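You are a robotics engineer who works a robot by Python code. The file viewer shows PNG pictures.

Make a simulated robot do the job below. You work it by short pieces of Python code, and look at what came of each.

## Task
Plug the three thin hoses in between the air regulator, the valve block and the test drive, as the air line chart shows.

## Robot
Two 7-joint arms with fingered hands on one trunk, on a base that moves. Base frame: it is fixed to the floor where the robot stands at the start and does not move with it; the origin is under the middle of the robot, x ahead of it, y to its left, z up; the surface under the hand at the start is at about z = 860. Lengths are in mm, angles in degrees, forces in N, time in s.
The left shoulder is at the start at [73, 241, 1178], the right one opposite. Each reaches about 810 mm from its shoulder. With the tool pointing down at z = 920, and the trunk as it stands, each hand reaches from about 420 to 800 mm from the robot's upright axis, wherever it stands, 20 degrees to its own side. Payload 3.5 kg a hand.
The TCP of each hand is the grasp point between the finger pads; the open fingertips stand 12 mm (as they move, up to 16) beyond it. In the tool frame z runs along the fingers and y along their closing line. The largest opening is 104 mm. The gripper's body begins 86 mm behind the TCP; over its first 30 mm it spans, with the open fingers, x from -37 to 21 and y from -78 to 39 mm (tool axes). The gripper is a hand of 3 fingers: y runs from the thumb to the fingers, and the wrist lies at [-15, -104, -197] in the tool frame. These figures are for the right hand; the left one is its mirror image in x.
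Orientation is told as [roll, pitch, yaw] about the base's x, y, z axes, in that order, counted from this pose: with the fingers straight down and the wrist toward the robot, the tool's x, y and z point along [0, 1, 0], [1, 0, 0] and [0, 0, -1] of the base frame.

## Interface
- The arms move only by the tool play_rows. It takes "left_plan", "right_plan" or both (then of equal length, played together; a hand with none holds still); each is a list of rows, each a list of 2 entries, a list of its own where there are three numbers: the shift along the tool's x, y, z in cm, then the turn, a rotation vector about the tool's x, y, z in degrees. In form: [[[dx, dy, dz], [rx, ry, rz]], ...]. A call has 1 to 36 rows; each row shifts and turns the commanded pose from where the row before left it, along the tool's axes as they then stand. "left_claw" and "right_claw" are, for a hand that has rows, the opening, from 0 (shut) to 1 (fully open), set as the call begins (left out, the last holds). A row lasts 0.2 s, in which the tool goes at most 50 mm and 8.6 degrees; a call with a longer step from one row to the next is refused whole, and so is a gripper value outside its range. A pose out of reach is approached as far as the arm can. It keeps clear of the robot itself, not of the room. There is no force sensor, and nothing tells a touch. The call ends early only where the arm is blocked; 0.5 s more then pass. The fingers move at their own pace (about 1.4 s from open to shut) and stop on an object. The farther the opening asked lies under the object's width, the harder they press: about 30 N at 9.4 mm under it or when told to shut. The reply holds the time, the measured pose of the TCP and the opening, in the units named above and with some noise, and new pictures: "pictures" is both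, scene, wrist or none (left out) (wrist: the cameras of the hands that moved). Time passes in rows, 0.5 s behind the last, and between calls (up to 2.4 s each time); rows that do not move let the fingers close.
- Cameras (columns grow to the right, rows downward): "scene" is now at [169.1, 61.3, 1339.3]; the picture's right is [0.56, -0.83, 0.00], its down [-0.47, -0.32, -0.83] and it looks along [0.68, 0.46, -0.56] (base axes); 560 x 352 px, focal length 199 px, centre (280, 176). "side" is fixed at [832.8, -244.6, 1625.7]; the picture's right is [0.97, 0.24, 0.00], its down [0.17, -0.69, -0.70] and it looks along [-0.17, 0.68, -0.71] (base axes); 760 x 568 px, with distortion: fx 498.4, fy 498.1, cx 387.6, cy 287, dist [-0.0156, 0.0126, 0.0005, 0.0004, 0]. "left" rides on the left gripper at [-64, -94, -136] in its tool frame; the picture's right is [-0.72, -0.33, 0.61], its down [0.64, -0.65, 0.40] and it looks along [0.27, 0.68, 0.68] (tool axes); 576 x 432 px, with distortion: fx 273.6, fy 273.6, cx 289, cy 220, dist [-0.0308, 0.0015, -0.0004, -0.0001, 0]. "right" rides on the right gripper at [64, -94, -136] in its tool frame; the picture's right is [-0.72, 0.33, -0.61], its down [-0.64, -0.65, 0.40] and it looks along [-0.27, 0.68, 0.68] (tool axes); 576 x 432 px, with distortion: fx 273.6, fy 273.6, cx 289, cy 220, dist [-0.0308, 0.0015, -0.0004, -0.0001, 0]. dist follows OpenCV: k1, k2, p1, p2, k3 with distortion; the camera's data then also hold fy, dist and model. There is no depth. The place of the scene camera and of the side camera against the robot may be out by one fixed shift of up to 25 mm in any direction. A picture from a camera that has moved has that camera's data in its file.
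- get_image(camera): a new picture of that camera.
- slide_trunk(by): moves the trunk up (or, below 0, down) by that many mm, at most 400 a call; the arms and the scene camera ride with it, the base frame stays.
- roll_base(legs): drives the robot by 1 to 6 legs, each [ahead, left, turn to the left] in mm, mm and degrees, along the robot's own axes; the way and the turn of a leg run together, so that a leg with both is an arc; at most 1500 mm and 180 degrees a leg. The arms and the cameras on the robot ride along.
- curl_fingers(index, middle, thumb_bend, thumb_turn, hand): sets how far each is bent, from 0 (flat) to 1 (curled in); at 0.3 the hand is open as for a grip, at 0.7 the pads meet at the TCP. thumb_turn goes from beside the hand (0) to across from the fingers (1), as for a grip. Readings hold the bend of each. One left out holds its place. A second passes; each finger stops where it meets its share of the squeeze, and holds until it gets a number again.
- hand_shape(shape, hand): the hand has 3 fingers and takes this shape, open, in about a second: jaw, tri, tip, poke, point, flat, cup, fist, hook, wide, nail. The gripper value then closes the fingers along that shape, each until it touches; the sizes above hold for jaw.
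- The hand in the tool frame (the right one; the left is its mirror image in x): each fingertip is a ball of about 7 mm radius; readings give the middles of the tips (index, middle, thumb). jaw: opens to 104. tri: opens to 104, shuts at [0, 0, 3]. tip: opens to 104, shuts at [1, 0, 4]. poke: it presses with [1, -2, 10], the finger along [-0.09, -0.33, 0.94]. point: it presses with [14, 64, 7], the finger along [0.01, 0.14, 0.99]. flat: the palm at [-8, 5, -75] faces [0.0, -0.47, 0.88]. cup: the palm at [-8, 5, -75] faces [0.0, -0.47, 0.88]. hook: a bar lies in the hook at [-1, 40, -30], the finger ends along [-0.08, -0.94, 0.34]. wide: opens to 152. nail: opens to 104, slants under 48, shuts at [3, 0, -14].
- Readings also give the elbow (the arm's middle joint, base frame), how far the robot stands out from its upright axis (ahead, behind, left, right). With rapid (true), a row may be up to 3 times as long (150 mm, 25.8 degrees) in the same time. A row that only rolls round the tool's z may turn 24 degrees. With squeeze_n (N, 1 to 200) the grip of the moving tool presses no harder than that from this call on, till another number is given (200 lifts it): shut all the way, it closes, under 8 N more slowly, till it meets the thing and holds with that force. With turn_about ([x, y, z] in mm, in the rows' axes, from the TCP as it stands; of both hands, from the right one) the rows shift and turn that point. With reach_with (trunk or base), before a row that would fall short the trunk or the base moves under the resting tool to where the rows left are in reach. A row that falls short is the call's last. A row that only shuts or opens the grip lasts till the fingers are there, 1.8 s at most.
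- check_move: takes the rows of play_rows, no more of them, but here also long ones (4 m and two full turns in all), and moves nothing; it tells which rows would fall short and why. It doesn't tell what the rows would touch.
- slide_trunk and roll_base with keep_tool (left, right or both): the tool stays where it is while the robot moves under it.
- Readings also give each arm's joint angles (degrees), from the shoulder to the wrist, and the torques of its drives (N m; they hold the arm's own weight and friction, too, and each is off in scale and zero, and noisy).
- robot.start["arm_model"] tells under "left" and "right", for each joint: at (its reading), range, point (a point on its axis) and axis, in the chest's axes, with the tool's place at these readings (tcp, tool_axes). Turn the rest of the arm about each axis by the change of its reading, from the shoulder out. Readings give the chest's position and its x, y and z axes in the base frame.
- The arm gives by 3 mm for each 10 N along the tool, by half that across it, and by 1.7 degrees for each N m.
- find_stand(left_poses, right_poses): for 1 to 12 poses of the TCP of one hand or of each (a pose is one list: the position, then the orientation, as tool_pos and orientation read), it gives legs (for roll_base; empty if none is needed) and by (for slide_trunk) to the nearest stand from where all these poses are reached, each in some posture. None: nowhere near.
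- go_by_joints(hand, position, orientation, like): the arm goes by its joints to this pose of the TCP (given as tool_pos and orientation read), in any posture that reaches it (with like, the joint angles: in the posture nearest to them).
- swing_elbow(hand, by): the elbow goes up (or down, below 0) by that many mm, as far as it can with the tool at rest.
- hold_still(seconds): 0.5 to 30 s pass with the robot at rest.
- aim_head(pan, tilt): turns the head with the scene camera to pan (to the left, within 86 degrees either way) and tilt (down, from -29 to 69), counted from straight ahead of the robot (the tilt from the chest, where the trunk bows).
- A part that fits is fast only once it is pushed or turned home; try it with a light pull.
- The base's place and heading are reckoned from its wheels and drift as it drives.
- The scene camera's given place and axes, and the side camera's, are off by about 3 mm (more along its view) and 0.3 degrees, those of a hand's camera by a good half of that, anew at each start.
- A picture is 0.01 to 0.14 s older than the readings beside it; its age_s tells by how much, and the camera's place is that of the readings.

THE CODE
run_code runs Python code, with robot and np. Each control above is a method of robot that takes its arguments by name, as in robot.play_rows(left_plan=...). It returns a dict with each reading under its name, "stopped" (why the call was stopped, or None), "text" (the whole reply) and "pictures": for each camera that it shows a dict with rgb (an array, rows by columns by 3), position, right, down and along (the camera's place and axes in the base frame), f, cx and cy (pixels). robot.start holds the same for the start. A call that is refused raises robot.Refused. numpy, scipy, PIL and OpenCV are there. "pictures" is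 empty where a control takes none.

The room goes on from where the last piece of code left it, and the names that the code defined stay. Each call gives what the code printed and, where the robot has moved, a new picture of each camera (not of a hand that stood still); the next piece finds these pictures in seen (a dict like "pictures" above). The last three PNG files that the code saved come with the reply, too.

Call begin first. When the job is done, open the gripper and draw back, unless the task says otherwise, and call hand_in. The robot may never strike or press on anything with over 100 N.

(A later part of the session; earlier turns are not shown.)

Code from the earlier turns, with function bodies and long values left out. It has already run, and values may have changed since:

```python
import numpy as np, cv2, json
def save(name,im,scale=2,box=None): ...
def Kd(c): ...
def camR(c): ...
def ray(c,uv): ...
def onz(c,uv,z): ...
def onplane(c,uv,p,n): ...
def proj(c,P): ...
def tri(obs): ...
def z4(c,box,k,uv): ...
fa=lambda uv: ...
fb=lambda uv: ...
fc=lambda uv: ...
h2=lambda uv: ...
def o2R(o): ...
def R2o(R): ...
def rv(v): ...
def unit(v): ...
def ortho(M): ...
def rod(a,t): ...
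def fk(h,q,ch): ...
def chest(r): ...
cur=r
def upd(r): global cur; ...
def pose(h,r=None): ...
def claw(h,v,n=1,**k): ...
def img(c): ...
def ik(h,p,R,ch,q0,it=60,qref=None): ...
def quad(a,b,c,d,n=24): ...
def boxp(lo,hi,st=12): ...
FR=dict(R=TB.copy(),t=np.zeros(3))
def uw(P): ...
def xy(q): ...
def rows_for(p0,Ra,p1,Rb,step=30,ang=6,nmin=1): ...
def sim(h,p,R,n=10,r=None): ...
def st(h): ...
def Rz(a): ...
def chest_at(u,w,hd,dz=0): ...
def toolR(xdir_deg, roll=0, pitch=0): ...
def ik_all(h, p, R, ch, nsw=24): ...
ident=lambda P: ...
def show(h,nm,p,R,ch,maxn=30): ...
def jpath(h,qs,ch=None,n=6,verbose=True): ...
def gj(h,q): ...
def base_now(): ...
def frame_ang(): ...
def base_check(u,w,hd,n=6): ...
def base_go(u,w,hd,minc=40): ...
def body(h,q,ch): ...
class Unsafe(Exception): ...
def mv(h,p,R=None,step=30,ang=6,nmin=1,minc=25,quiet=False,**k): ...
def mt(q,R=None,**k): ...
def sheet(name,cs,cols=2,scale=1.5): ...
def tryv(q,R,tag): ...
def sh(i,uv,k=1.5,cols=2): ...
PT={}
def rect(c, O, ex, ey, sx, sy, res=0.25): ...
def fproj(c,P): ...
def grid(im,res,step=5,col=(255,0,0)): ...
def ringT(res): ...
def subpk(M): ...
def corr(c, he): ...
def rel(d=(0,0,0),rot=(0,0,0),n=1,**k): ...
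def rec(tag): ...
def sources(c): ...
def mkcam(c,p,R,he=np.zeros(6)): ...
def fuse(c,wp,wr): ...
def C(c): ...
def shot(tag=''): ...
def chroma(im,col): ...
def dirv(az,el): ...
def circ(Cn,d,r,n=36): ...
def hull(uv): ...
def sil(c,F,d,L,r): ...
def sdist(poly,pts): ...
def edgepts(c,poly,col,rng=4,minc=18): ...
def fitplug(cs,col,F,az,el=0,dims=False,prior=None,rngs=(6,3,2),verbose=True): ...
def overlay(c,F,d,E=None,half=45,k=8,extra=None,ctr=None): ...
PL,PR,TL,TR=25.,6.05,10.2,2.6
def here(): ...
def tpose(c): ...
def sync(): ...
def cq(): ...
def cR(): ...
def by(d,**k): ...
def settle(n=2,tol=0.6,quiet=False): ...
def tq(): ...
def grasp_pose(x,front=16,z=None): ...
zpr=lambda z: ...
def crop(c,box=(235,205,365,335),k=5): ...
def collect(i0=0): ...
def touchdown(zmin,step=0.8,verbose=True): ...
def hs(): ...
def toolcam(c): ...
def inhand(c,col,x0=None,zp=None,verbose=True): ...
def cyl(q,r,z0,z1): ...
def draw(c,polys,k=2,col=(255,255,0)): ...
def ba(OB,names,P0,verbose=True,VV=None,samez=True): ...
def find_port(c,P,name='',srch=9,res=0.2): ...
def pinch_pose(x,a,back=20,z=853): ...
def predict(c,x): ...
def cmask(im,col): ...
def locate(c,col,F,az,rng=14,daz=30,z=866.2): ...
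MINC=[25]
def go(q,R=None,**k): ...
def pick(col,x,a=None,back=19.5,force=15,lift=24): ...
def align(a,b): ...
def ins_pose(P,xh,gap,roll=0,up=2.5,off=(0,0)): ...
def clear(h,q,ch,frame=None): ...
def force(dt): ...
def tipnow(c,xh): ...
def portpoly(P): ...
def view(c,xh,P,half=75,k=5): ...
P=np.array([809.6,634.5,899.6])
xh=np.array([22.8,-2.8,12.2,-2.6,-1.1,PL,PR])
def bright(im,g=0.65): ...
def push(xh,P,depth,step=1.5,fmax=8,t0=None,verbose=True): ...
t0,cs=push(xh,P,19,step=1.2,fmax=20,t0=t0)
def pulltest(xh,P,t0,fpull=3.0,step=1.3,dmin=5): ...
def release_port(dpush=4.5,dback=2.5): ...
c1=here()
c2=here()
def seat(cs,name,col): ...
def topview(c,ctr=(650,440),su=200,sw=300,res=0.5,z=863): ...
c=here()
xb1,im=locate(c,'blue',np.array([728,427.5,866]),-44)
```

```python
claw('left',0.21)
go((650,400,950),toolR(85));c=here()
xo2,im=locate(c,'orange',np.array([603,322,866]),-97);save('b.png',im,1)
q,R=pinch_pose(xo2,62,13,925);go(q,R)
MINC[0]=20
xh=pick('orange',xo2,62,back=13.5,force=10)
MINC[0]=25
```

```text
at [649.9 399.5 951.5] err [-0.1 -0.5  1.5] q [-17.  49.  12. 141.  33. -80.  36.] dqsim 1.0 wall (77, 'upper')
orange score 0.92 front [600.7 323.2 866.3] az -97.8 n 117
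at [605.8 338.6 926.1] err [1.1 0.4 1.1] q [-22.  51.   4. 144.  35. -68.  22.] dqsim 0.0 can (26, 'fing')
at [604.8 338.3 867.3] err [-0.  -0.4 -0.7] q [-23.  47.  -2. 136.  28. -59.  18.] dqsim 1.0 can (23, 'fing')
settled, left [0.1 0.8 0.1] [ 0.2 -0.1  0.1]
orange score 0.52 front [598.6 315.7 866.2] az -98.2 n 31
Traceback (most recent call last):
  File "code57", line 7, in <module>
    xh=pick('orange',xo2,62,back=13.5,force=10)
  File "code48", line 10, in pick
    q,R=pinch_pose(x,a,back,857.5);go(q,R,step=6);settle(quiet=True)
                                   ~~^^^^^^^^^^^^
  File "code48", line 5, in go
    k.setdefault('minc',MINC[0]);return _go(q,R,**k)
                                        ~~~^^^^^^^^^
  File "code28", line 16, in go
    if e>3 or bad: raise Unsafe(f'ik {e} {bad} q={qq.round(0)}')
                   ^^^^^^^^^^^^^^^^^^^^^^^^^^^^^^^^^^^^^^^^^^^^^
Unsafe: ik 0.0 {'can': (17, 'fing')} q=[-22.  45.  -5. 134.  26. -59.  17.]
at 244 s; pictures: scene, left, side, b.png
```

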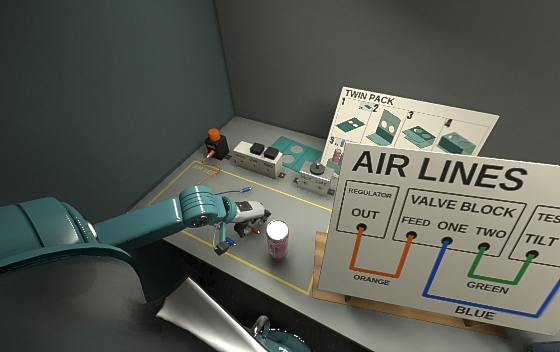

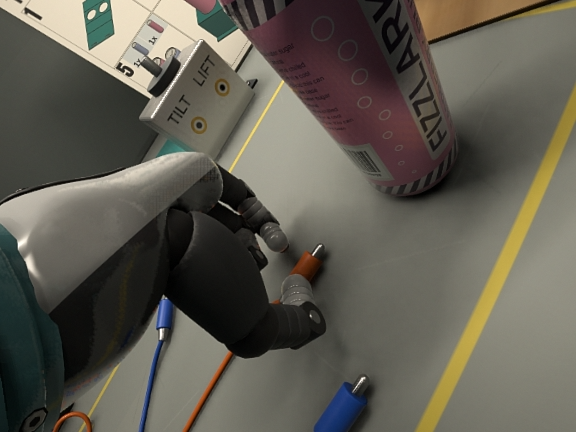

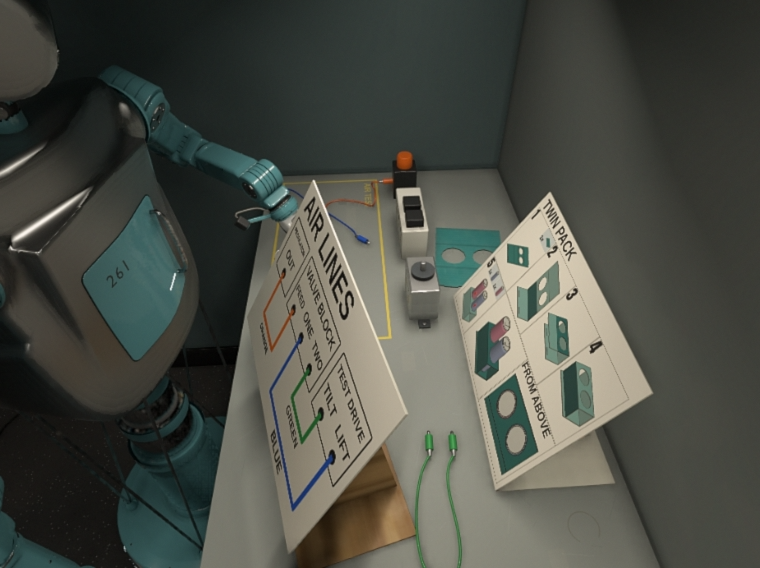

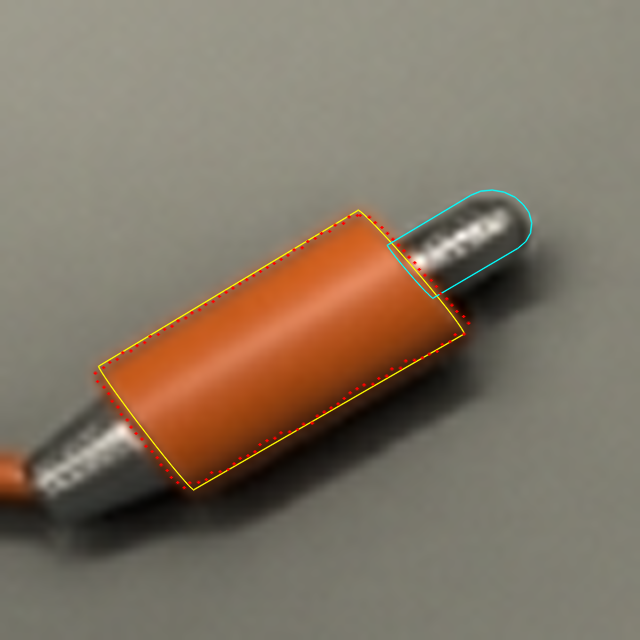

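```python
def pick(col,x,a=None,back=19.5,force=15,lift=24):
    a=x[3]+180 if a is None else a
    q,R=pinch_pose(x,a,back,868);go(q,R,step=15);c=settle()
    x2,im0=locate(c,col,x[:3],x[3],rng=4,daz=9)
    if np.linalg.norm(x2[:2]-x[:2])<3: x=x.copy();x[:2]=(x[:2]+x2[:2])/2
    else: print('kept the earlier fit')
    q,R=pinch_pose(x,a,back,857.5);go(q,R,step=6);settle(quiet=True)
    c1=touchdown(851.5,verbose=False);print('down at',cq(),uw(c1['tp']))
    if uw(c1['tp'])[2]>854.0: by((0,0,-0.8),quiet=True)
    claw('left',0.0,n=1,squeeze_n=6);upd(robot.hold_still(seconds=0.5));hs()
    claw('left',0.0,n=3,squeeze_n=force);c2=here();hs()
    x0=np.array([back+3,-1.5,12.5,0,0]);xa,im1=inhand(c2,col,x0)
    by((0,0,lift),step=8);c3=here();hs();xh,im2=inhand(c3,col,xa)
    sheet('a.png',[bright(i_,0.8) for i_ in(im0,im1,im2)],3,1)
    return xh
MINC[0]=18
xh=pick('orange',xo2,62,back=13.5,force=10)
MINC[0]=25
```

```text
at [604.8 338.3 867.6] err [-0.  -0.4 -0.4] q [-23.  47.  -2. 136.  28. -59.  18.] dqsim 1.0 can (23, 'fing')
settled, left [ 0.6  0.2 -0.4] [ 0.3 -0.1  0.1]
orange score 0.53 front [599.9 323.9 866.3] az -99.0 n 53
at [604.1 339.7 858.3] err [-0.3  0.6  0.8] q [-24.  46.  -3. 134.  27. -58.  17.] dqsim 1.0 can (23, 'fing')
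down at [604.4 339.1 851.9] [605.3 339.7 852.7]
w 9.2 [[-3.1, 11.0, -14.5], [8.9, -3.9, -56.2], [-1.6, -14.1, -15.2]] [0.74, 0.99, 0.5, 1.0]
w 8.6 [[-3.3, 10.0, -13.6], [9.0, -1.8, -58.9], [-3.1, -12.7, -14.9]] [0.75, 1.0, 0.5, 1.0]
in hand: front [16.7 -0.3 15. ] az,el [2.9 2.3] tip [26.9  0.3 15.4] fingers mid [ 3.2 -1.3 14.2] n 69
at [603.7 339.9 876.1] err [-0.7  0.8  0.2] q [-24.  48.  -1. 137.  29. -60.  18.] dqsim 0.0 can (24, 'fing')
w 8.4 [[-3.3, 10.0, -13.6], [9.0, -1.8, -58.9], [-3.1, -12.7, -14.9]] [0.75, 1.0, 0.5, 1.0]
in hand: front [15.5 -0.7 14.5] az,el [1.4 0.9] tip [25.7 -0.4 14.7] fingers mid [ 3.2 -1.3 14.2] n 57
at 256 s; pictures: scene, left, side, a.png
```

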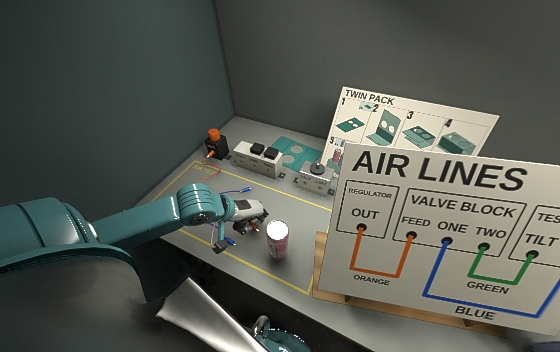

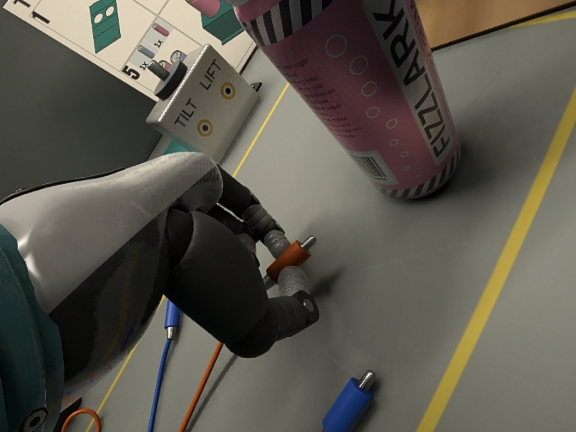

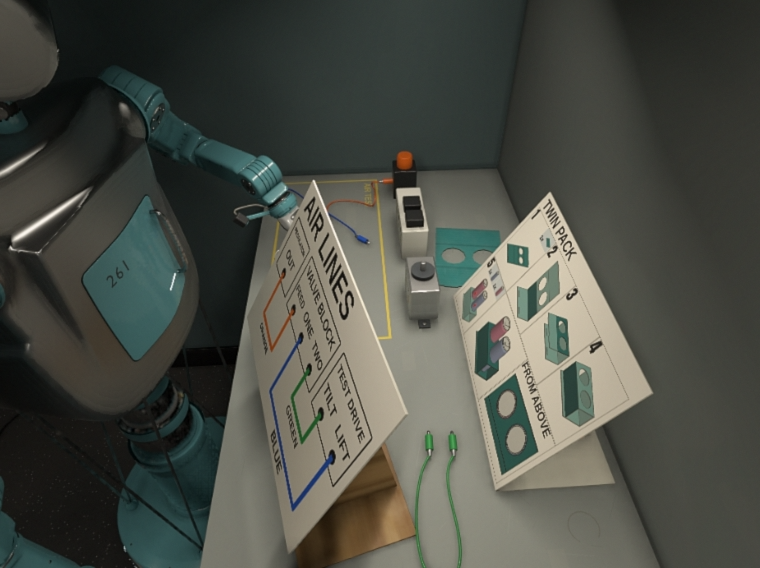

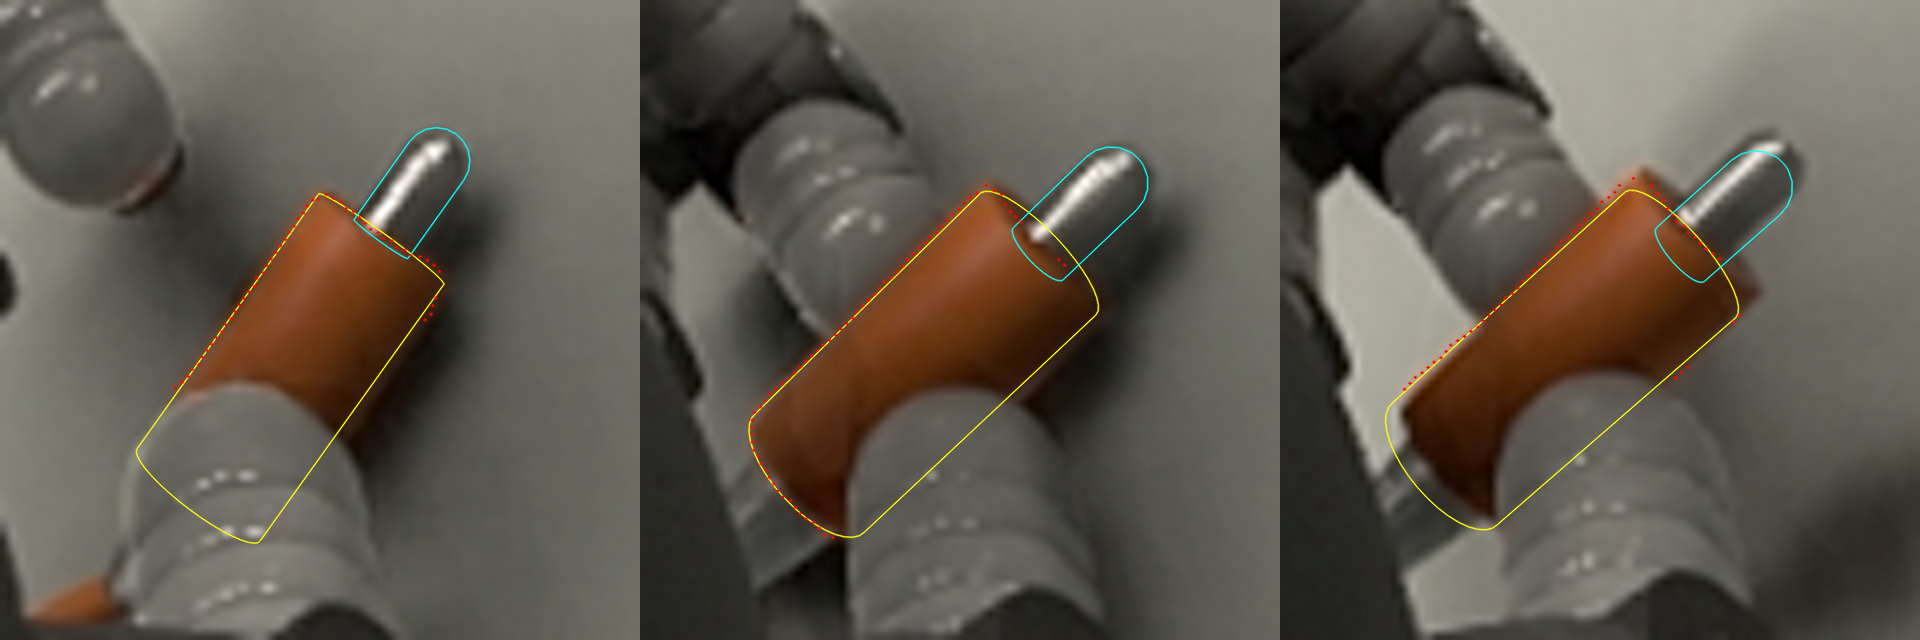

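```python
def place(q,a,col,xh,z=854):
    go((q[0],q[1],862),toolR(a),step=15);c=settle();xh,im=inhand(c,col,xh);go((q[0],q[1],z),step=4)
    claw('left',0.23);c2=here();xp=predict(c2,xh)
    by((0,0,10),step=5,quiet=True);by((0,0,50));c3=here()
    x,im2=locate(c3,col,xp[:3],xp[3],rng=25,daz=45)
    sheet('a.png',[bright(im,0.8),bright(im2,0.8)],2,1);return x
go((620,355,900),step=10)
go((690,362,932),toolR(65),step=15)
go((712,365,932),toolR(126),step=15)
xo2=place((712,365),126,'orange',xh)
save('b.png',topview(img('scene')),1)
```

```text
at [620.5 355.  900.1] err [0.5 0.  0.1] q [-22.  52.   4. 137.  36. -61.  18.] dqsim 1.0 can (44, 'fing')
at [691.  361.7 931.2] err [ 1.  -0.3 -0.8] q [ -2.  54.  -3. 128.  44. -68.  18.] dqsim 0.0 wall (74, 'upper')
at [713.9 366.2 932.7] err [1.9 1.2 0.7] q [  14.   30.  -15.  126.   -2. -109.   63.] dqsim 1.0 table (72, 'upper')
at [713.  365.4 861.1] err [ 1.   0.4 -0.9] q [  8.  29. -18. 118.  -5. -96.  67.] dqsim 1.0 can (38, 'hand')
settled, left [ 0.9  1.6 -0.8] [ 0.  -0.1  0.1]
in hand: front [17.2 -0.2 14.3] az,el [2.7 1.8] tip [27.4  0.3 14.6] fingers mid [ 3.9 -1.  14.5] n 93
at [711.1 364.5 855.6] err [-0.9 -0.5  1.6] q [  8.  28. -18. 117.  -7. -96.  68.] dqsim 1.0 can (31, 'hand')
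at [710.6 363.3 915.6] err [-1.4 -1.7  1.6] q [  13.   29.  -16.  125.   -3. -107.   64.] dqsim 1.0 table (68, 'upper')
orange score 0.83 front [719.7 349.6 866. ] az -51.2 n 101
at 268 s; pictures: scene, left, side, a.png, b.png
```

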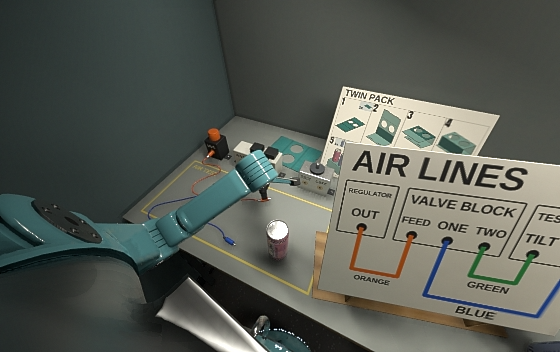

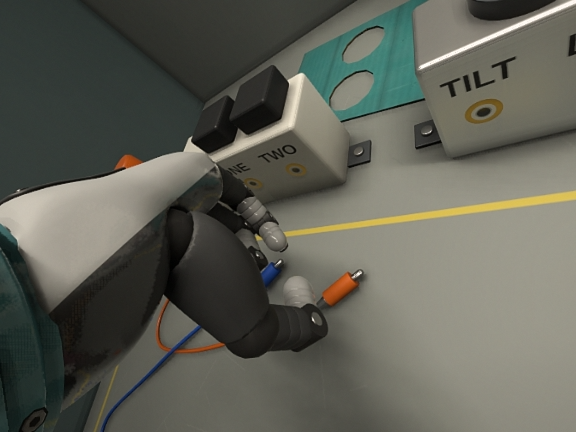

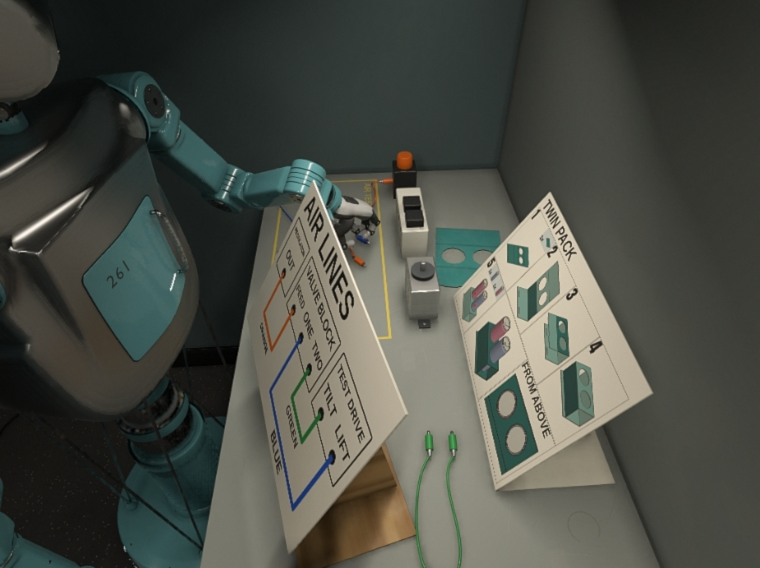

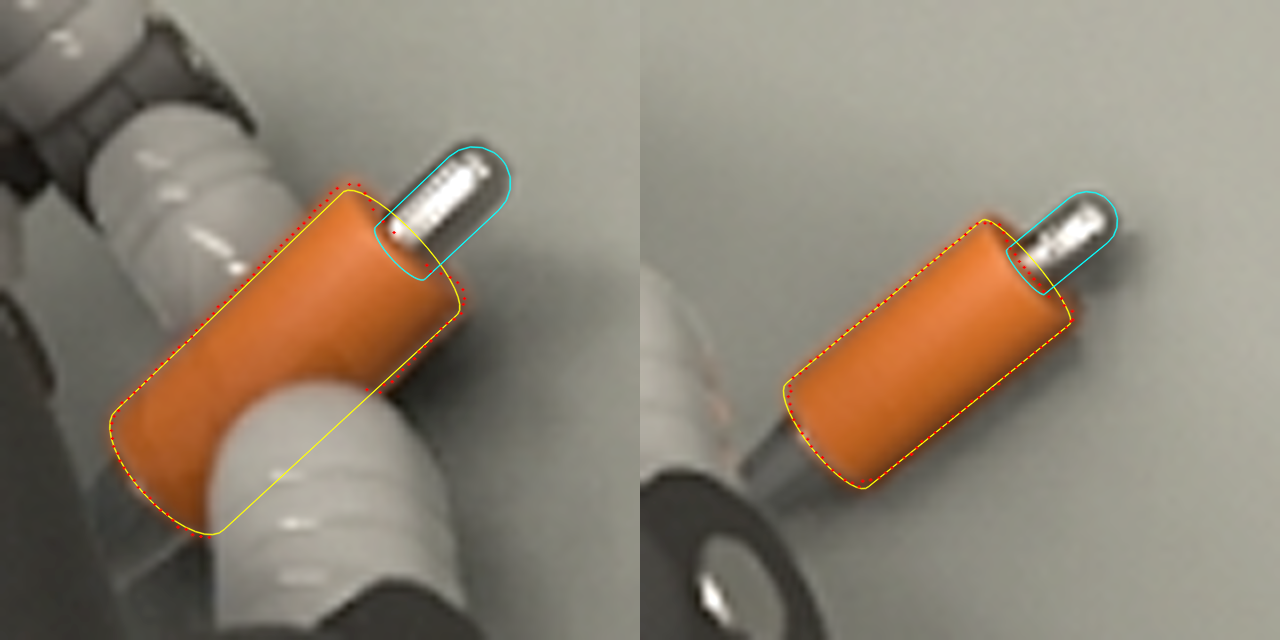

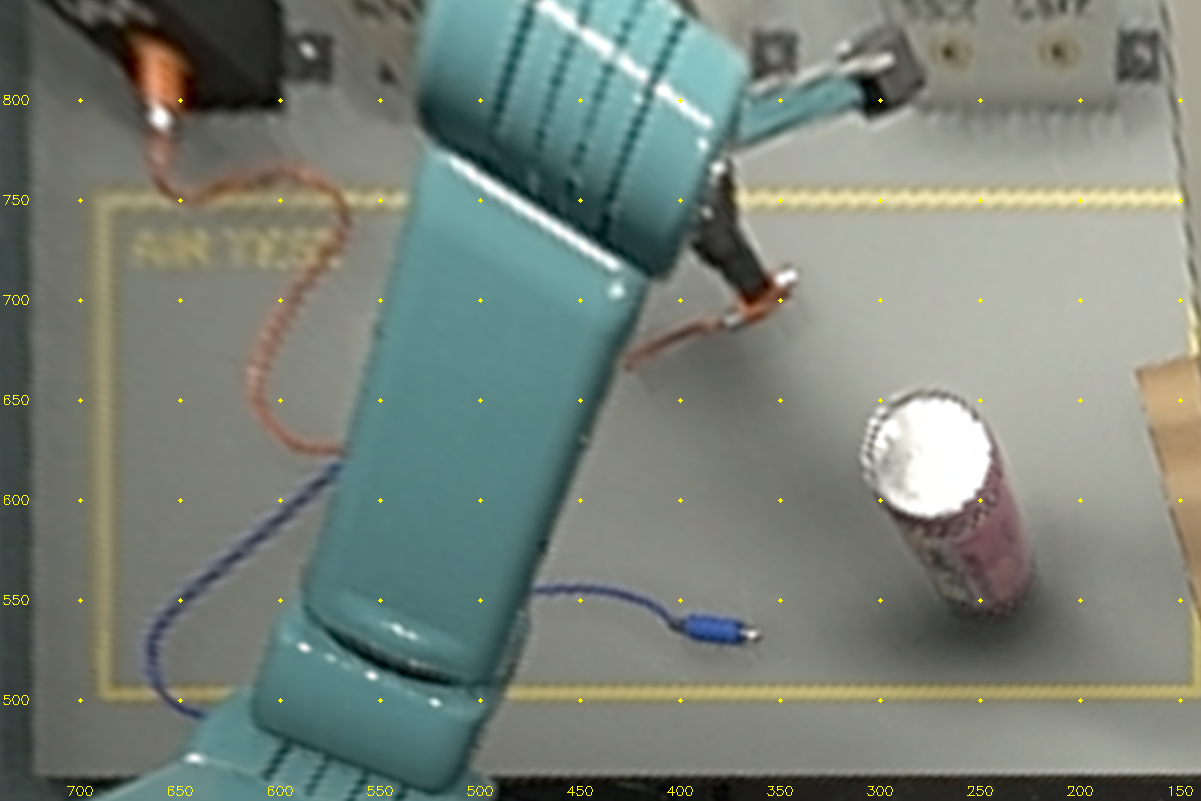

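```python
claw('left',0.21)
go((715,445,930),toolR(135));c=here()
xb1,im=locate(c,'blue',xb1[:3],xb1[3],rng=25,daz=40)
xh=pick('blue',xb1,back=14,force=10)
```

```text
at [714.  443.6 931.7] err [-1.  -1.4  1.7] q [   9.   35.   -4.  124.    3. -107.   64.] dqsim 0.0 table (84, 'upper')
blue score 0.84 front [731.4 429.2 866. ] az -44.1 n 95
at [719.5 440.9 869.7] err [-0.4 -0.8  1.7] q [  5.  32.  -7. 116.  -3. -97.  68.] dqsim 1.0 table (57, 'hand')
settled, left [-0.3  0.3 -0. ] [-0.3 -0.1 -0. ]
blue score 0.66 front [731.8 428.4 866.4] az -44.6 n 79
at [720.2 443.3 859.2] err [0.1 2.  1.7] q [  5.  31.  -7. 114.  -3. -95.  68.] dqsim 0.0 table (46, 'hand')
down at [720.1 441.4 851.9] [719.1 440.7 852.7]
w 9.1 [[-3.8, 10.2, -14.5], [8.7, -4.6, -49.8], [-3.3, -14.1, -15.4]] [0.75, 0.95, 0.5, 1.0]
w 7.8 [[-2.6, 9.7, -14.2], [7.6, -2.9, -58.2], [-1.9, -12.6, -15.1]] [0.75, 1.0, 0.5, 1.0]
in hand: front [17.3 -1.7 13.6] az,el [-1.5 -1. ] tip [27.5 -2.  13.4] fingers mid [ 2.2 -1.5 14.6] n 88
at [718.9 439.9 876.6] err [-1.3 -1.5  0.7] q [  5.  32.  -7. 117.  -2. -98.  68.] dqsim 1.0 table (65, 'hand')
w 7.3 [[-3.1, 9.3, -14.7], [8.9, -3.1, -58.1], [-1.9, -12.6, -15.1]] [0.75, 1.0, 0.5, 1.0]
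in hand: front [17.3 -2.  13.6] az,el [-1.7 -0.9] tip [27.5 -2.3 13.4] fingers mid [ 2.5 -1.6 14.9] n 92
at 280 s; pictures: scene, left, side, a.png
```

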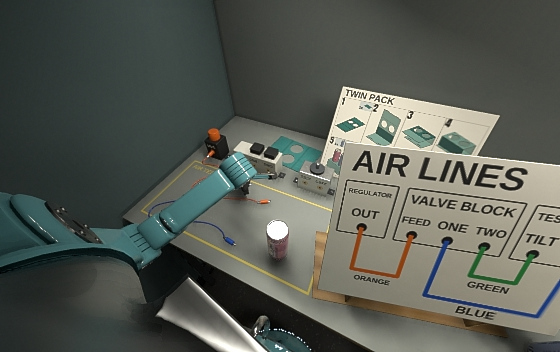

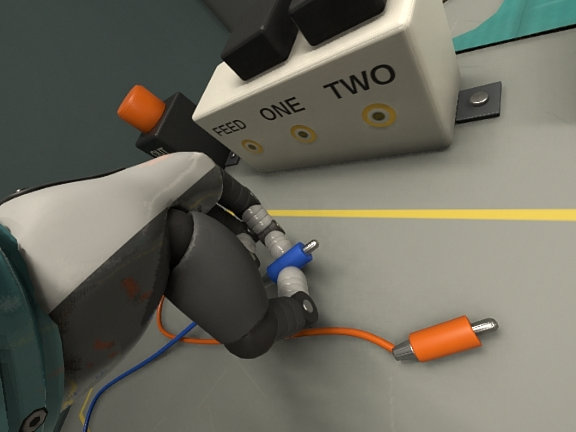

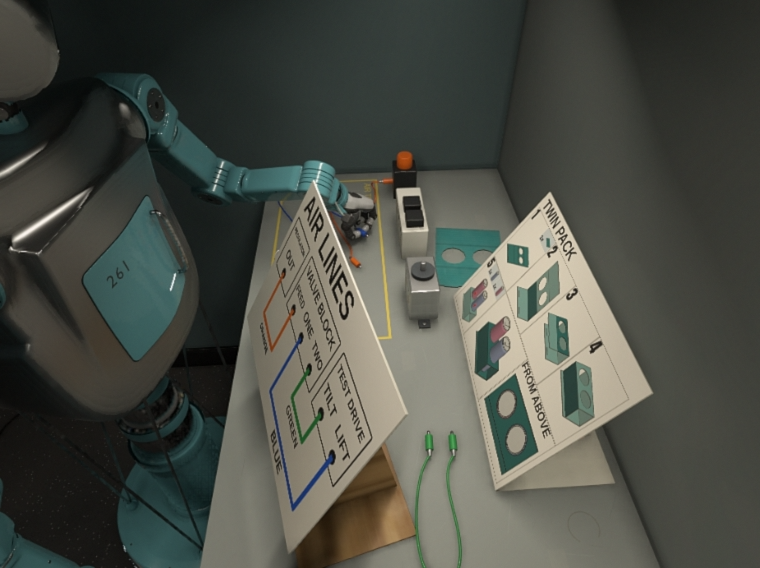

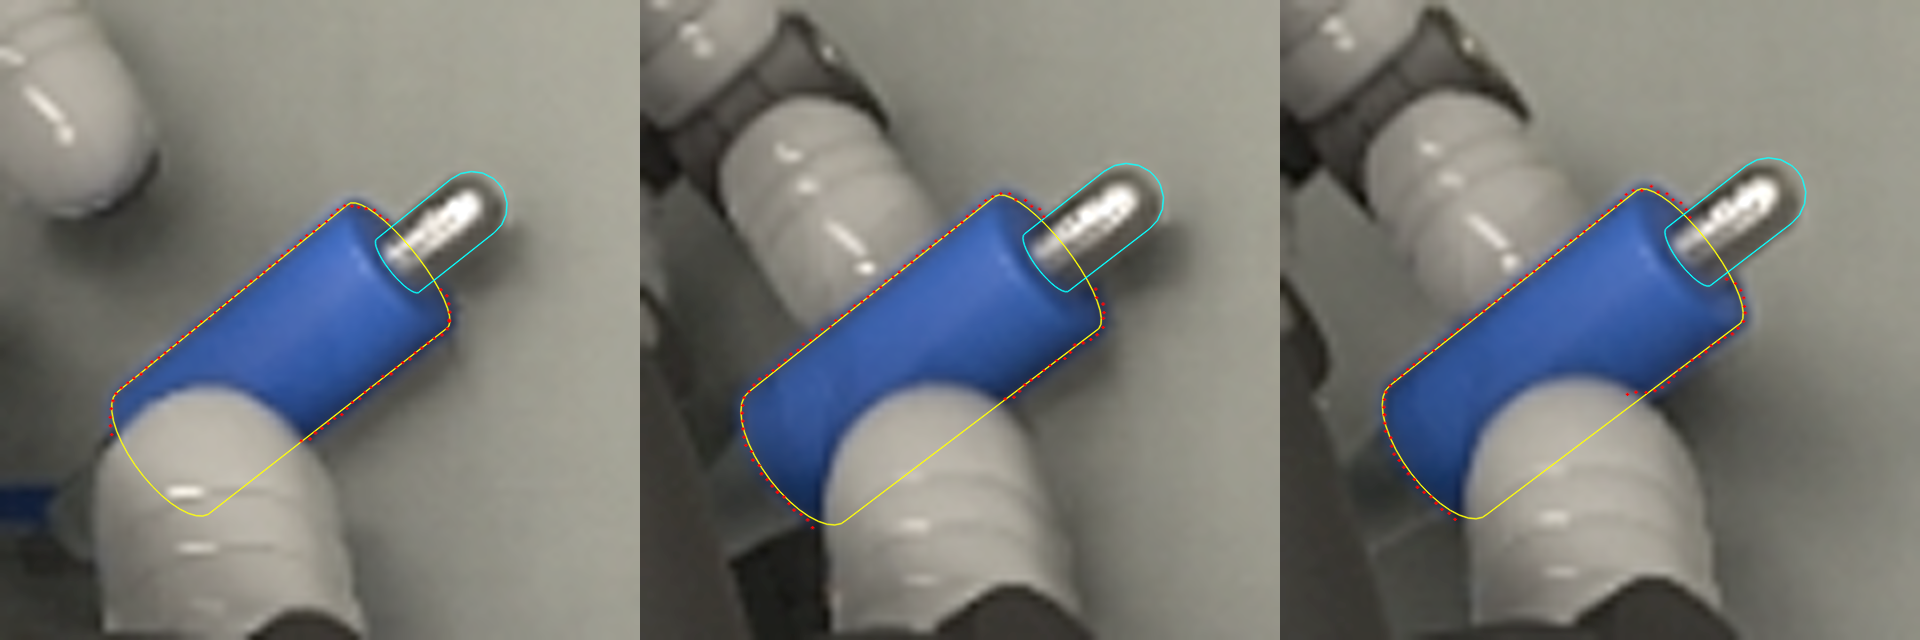

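```python
go((680,415,930),toolR(115),step=15)
go((612,400,920),toolR(88),step=15)
xb1=place((610,405),88,'blue',xh)
go((720,380,960),toolR(120))
save('b.png',topview(img('scene')),1)
```

```text
at [678.1 414.  928.4] err [-1.9 -1.  -1.6] q [ -2.  40.  -2. 135.  10. -97.  57.] dqsim 1.0 can (67, 'cam')
at [615.5 400.8 919.2] err [ 3.5  0.8 -0.8] q [-28.  48.  11. 144.  22. -74.  43.] dqsim 1.0 can (73, 'cam')
at [614.3 405.2 860.2] err [ 4.3  0.2 -1.8] q [-30.  43.   5. 135.  14. -64.  41.] dqsim 1.0 can (48, 'cam')
settled, left [-0.4  0.2 -0.1] [0.1 0.  0.3]
in hand: front [17.3 -2.1 13.6] az,el [-2.2 -0.9] tip [27.5 -2.5 13.5] fingers mid [ 2.5 -1.6 14.9] n 89
at [608.8 404.9 853.2] err [-1.2 -0.1 -0.8] q [-31.  43.   5. 134.  14. -62.  40.] dqsim 0.0 table (43, 'hand')
at [608.9 405.5 914. ] err [-1.1  0.5  0. ] q [-31.  48.  12. 143.  22. -71.  42.] dqsim 1.0 wall (69, 'upper')
blue score 0.81 front [608.4 388.3 866. ] az -94.2 n 94
at [719.3 381.4 960.7] err [-0.7  1.4  0.7] q [  16.   36.  -13.  128.    9. -109.   60.] dqsim 1.0 table (95, 'upper')
at 291 s; pictures: scene, left, side, a.png, b.png
```

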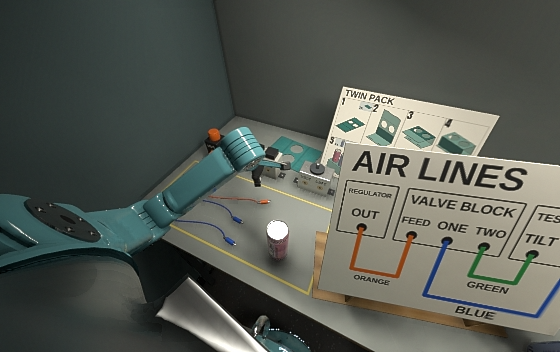

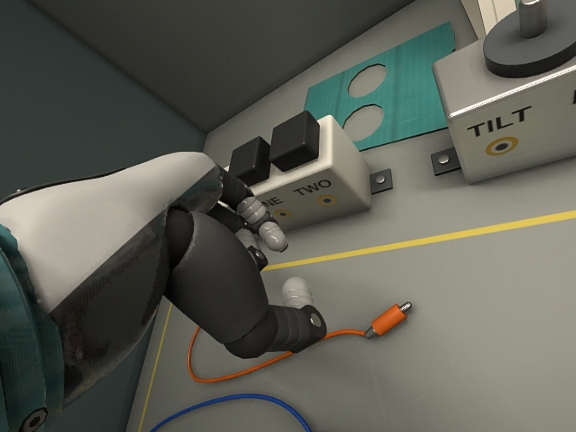

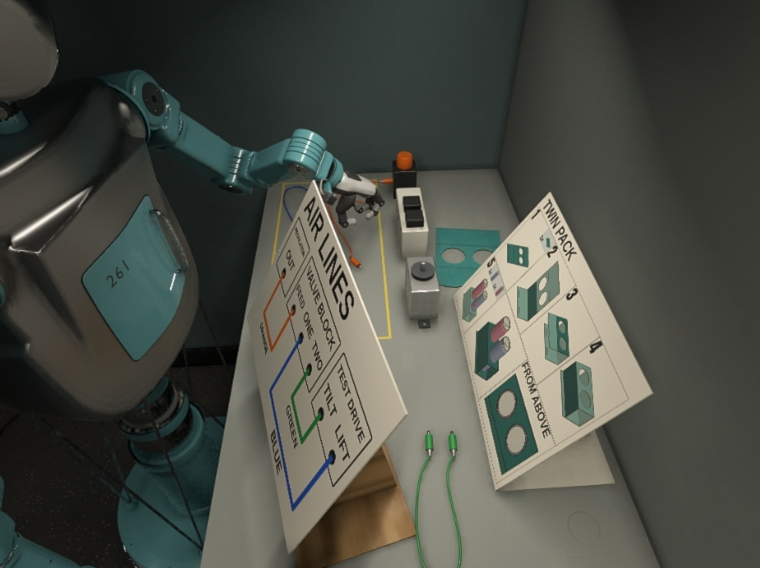

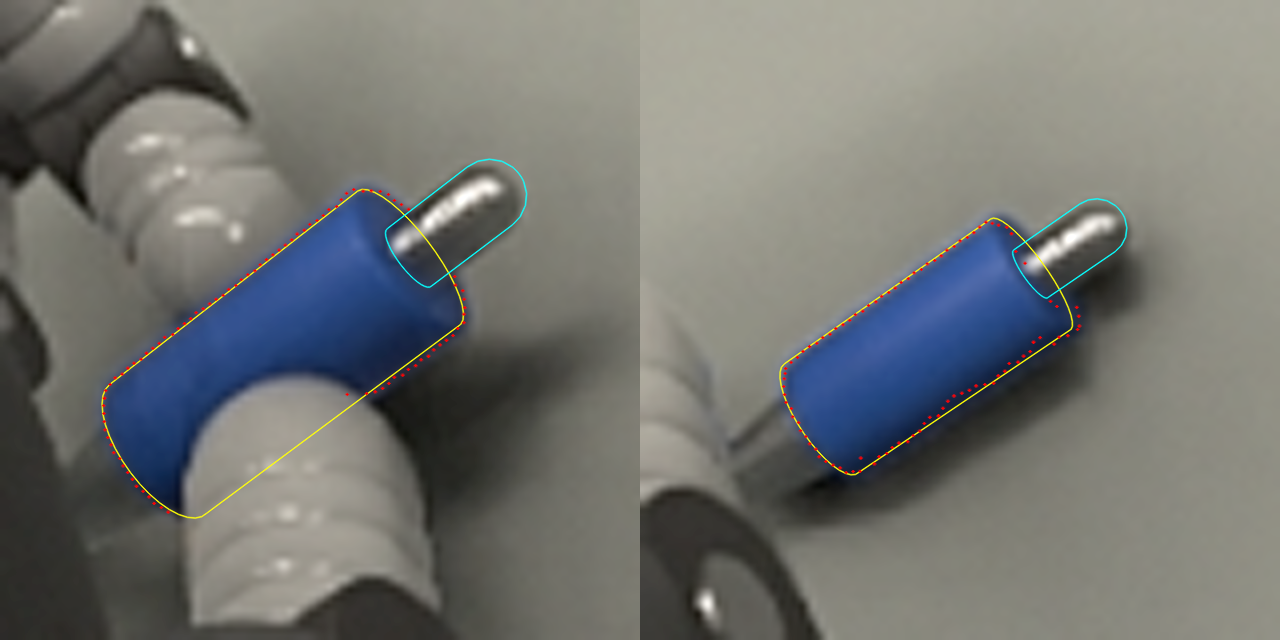

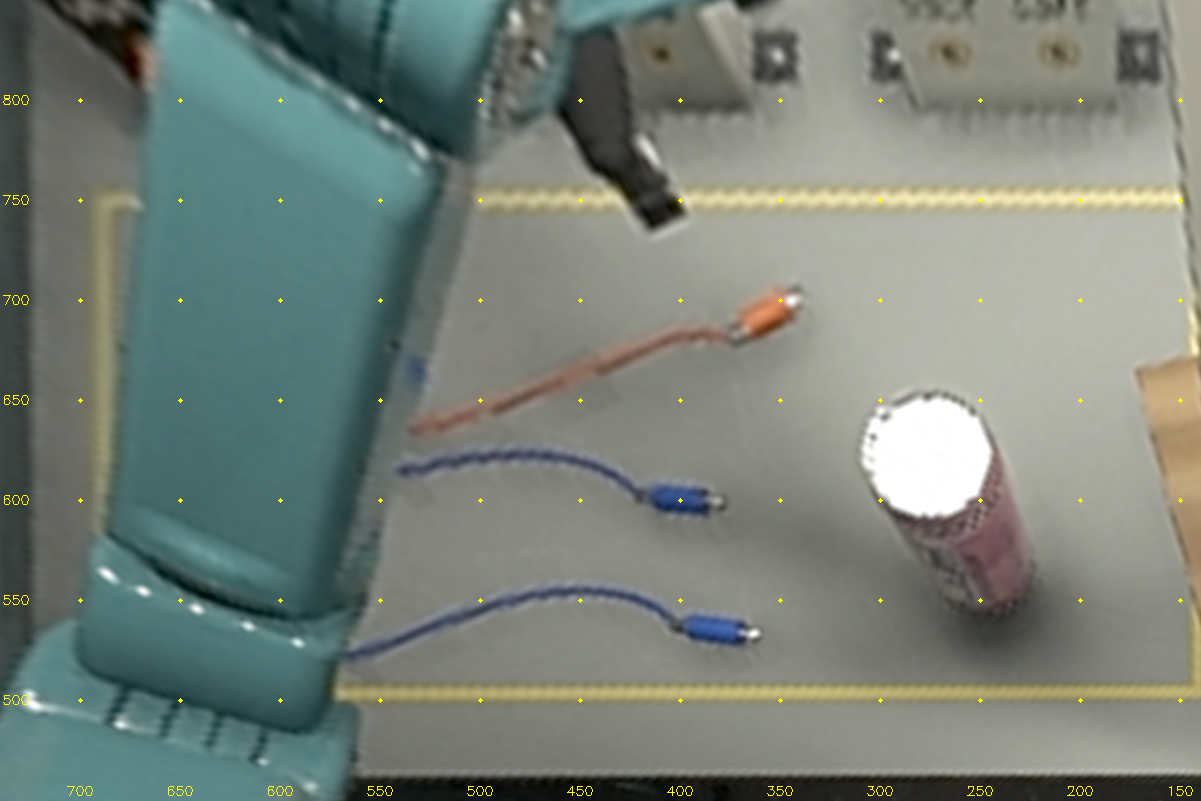

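```python
claw('left',0.21);c=here()
xo2,im=locate(c,'orange',xo2[:3],xo2[3])
q,R=pinch_pose(xo2,xo2[3]+180,19.5,915);go(q,R);c=here();xo2,im=locate(c,'orange',xo2[:3],xo2[3])
MINC[0]=20
xh=pick('orange',xo2,back=19.5,force=20)
MINC[0]=25
```

```text
orange score 0.89 front [710.6 346.4 866.2] az -57.2 n 97
at [698.7 366.9 914.3] err [-0.5  1.1 -0.7] q [  10.   34.  -17.  128.    1. -105.   66.] dqsim 1.0 can (58, 'cam')
orange score 0.83 front [710.  346.4 866. ] az -56.9 n 102
at [698.7 366.4 868.1] err [0.1 0.6 0.1] q [  6.  32. -19. 122.  -3. -97.  68.] dqsim 0.0 can (30, 'cam')
settled, left [-0.3 -0.5  0.2] [-0.2  0.   0.3]
orange score 0.74 front [710.4 346.  866.5] az -56.9 n 89
at [699.9 366.7 857.8] err [1.1 1.1 0.3] q [  5.  32. -19. 120.  -4. -95.  69.] dqsim 0.0 can (25, 'cam')
down at [698.8 365.6 851.9] [699.3 366.2 853. ]
w 10.5 [[-3.6, 11.9, -14.1], [8.8, -3.9, -50.4], [-3.0, -13.2, -15.8]] [0.75, 0.95, 0.5, 1.0]
w 6.5 [[-3.8, 9.2, -14.4], [9.8, -3.9, -56.8], [-2.0, -12.2, -15.9]] [0.75, 1.0, 0.5, 1.0]
in hand: front [23.2 -2.6 13.3] az,el [-3.1 -1.1] tip [33.4 -3.1 13.1] fingers mid [ 2.9 -1.5 15.2] n 88
at [697.4 365.7 875.8] err [-1.4  0.1 -0.1] q [  7.  33. -19. 123.  -3. -98.  69.] dqsim 1.0 can (31, 'cam')
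w 6.3 [[-3.0, 8.7, -13.5], [8.9, -3.6, -58.4], [-2.0, -12.2, -15.9]] [0.75, 1.0, 0.5, 1.0]
in hand: front [23.3 -3.1 13.1] az,el [-3.9 -1.4] tip [33.5 -3.8 12.8] fingers mid [ 2.5 -1.8 14.7] n 90
at 302 s; pictures: scene, left, side, a.png
```

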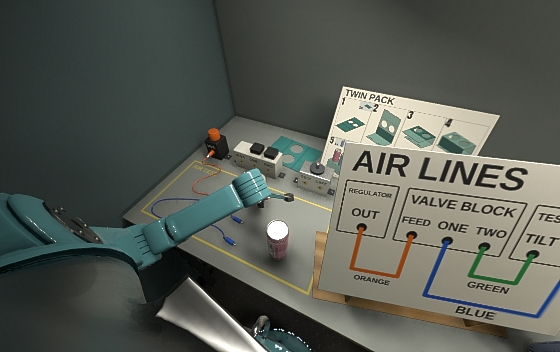

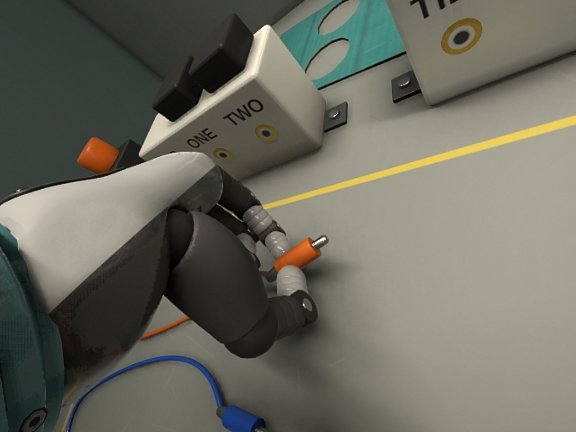

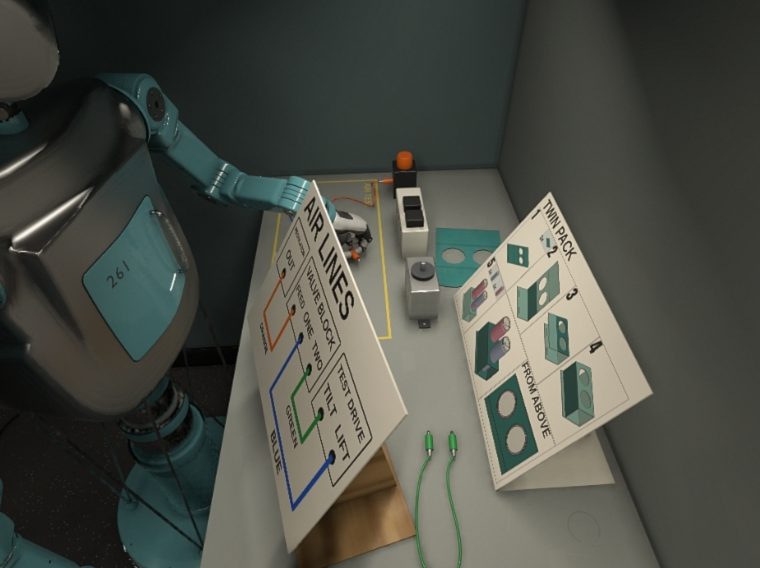

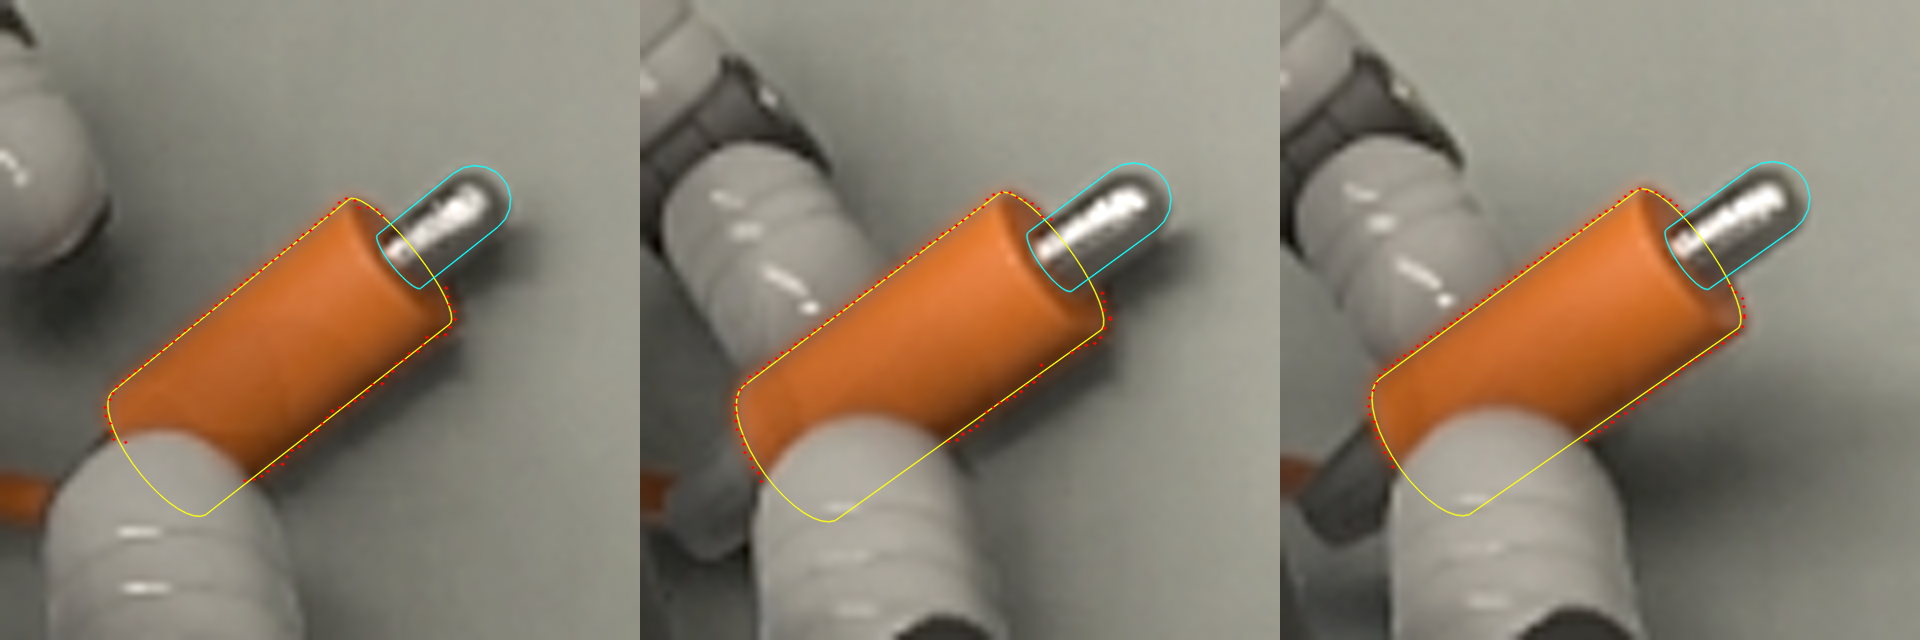

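```python
go((725,385,912),step=15)
go((735,480,905),toolR(148,6),step=15);c=here()
for k in('FEED','ONE','TWO'):
    f=find_port(c,PT[k],k)
    if f: print(k,f[3]-PT[k],f[1])
xh,im=inhand(c,'orange',xh)
P=PT['FEED']+[0,0,0.2]
for roll in(5,12,20):
    q,R=ins_pose(P,xh,30,roll=roll);print(roll,sim('left',xy(q),FR['R']@R))
    qq,e=ik('left',xy(q+[42,0,0]),FR['R']@R,chest(cur),sim('left',xy(q),FR['R']@R)[0]);print('   ',qq.round(0),e,clear('left',qq,chest(cur)))
```

```text
at [724.  385.9 912.2] err [-1.   0.9  0.2] q [  12.   35.  -15.  123.    3. -101.   64.] dqsim 0.0 can (76, 'cam')
at [733.5 479.6 904.8] err [-1.5 -0.4 -0.2] q [  13.   35.   -2.  111.    7. -107.   71.] dqsim 0.0 dev (77, 'cam')
FEED [0.  0.2 0.2] 0.7882936
ONE [0.  0.1 0.1] 0.8565378
TWO [0.  0.1 0.2] 0.89547515
in hand: front [23.5 -2.4 12.6] az,el [-2.7 -0.6] tip [33.7 -2.9 12.5] fingers mid [ 2.8 -1.5 14.4] n 89
5 (array([  21.3,   27. ,   -0.2,   96.2,   -6.7, -114.4,   93.2]), np.float64(0.0), {'chart': (209, 'fore'), 'poster': (225, 'cam'), 'can': (120, 'fore'), 'can2': (662, 'cam'), 'wall': (157, 'upper'), 'table': (75, 'hand'), 'dev': (33, 'cam')})
    [  30.   26.   -3.   84.   -7. -110.   93.] 0.033565605384592676 {'chart': (230, 'fore'), 'poster': (202, 'cam'), 'can': (118, 'fore'), 'can2': (671, 'upper'), 'wall': (177, 'fing'), 'table': (75, 'hand'), 'dev': (32, 'cam')}
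12 (array([  21.1,   27.1,    4.6,   96. ,   -0.5, -113.8,   91.1]), np.float64(0.0), {'chart': (211, 'fore'), 'poster': (235, 'cam'), 'can': (133, 'fore'), 'can2': (664, 'cam'), 'wall': (157, 'upper'), 'table': (76, 'hand'), 'dev': (41, 'cam')})
    [  30.   27.    1.   84.   -1. -110.   91.] 0.03349067420156131 {'chart': (243, 'fore'), 'poster': (218, 'cam'), 'can': (129, 'fore'), 'can2': (673, 'upper'), 'wall': (170, 'fing'), 'table': (76, 'hand'), 'dev': (41, 'cam')}
20 (array([  21.2,   27.2,    9.9,   94.8,    6.5, -113.3,   88.5]), np.float64(0.0), {'chart': (214, 'fore'), 'poster': (241, 'cam'), 'can': (142, 'fore'), 'can2': (666, 'cam'), 'wall': (157, 'upper'), 'table': (77, 'hand'), 'dev': (49, 'cam')})
    [  30.   27.    6.   83.    5. -109.   88.] 0.03585733791318218 {'chart': (247, 'upper'), 'poster': (237, 'cam'), 'can': (138, 'fore'), 'can2': (675, 'upper'), 'wall': (163, 'fing'), 'table': (77, 'hand'), 'dev': (48, 'cam')}
at 305 s; pictures: scene, left, side
```

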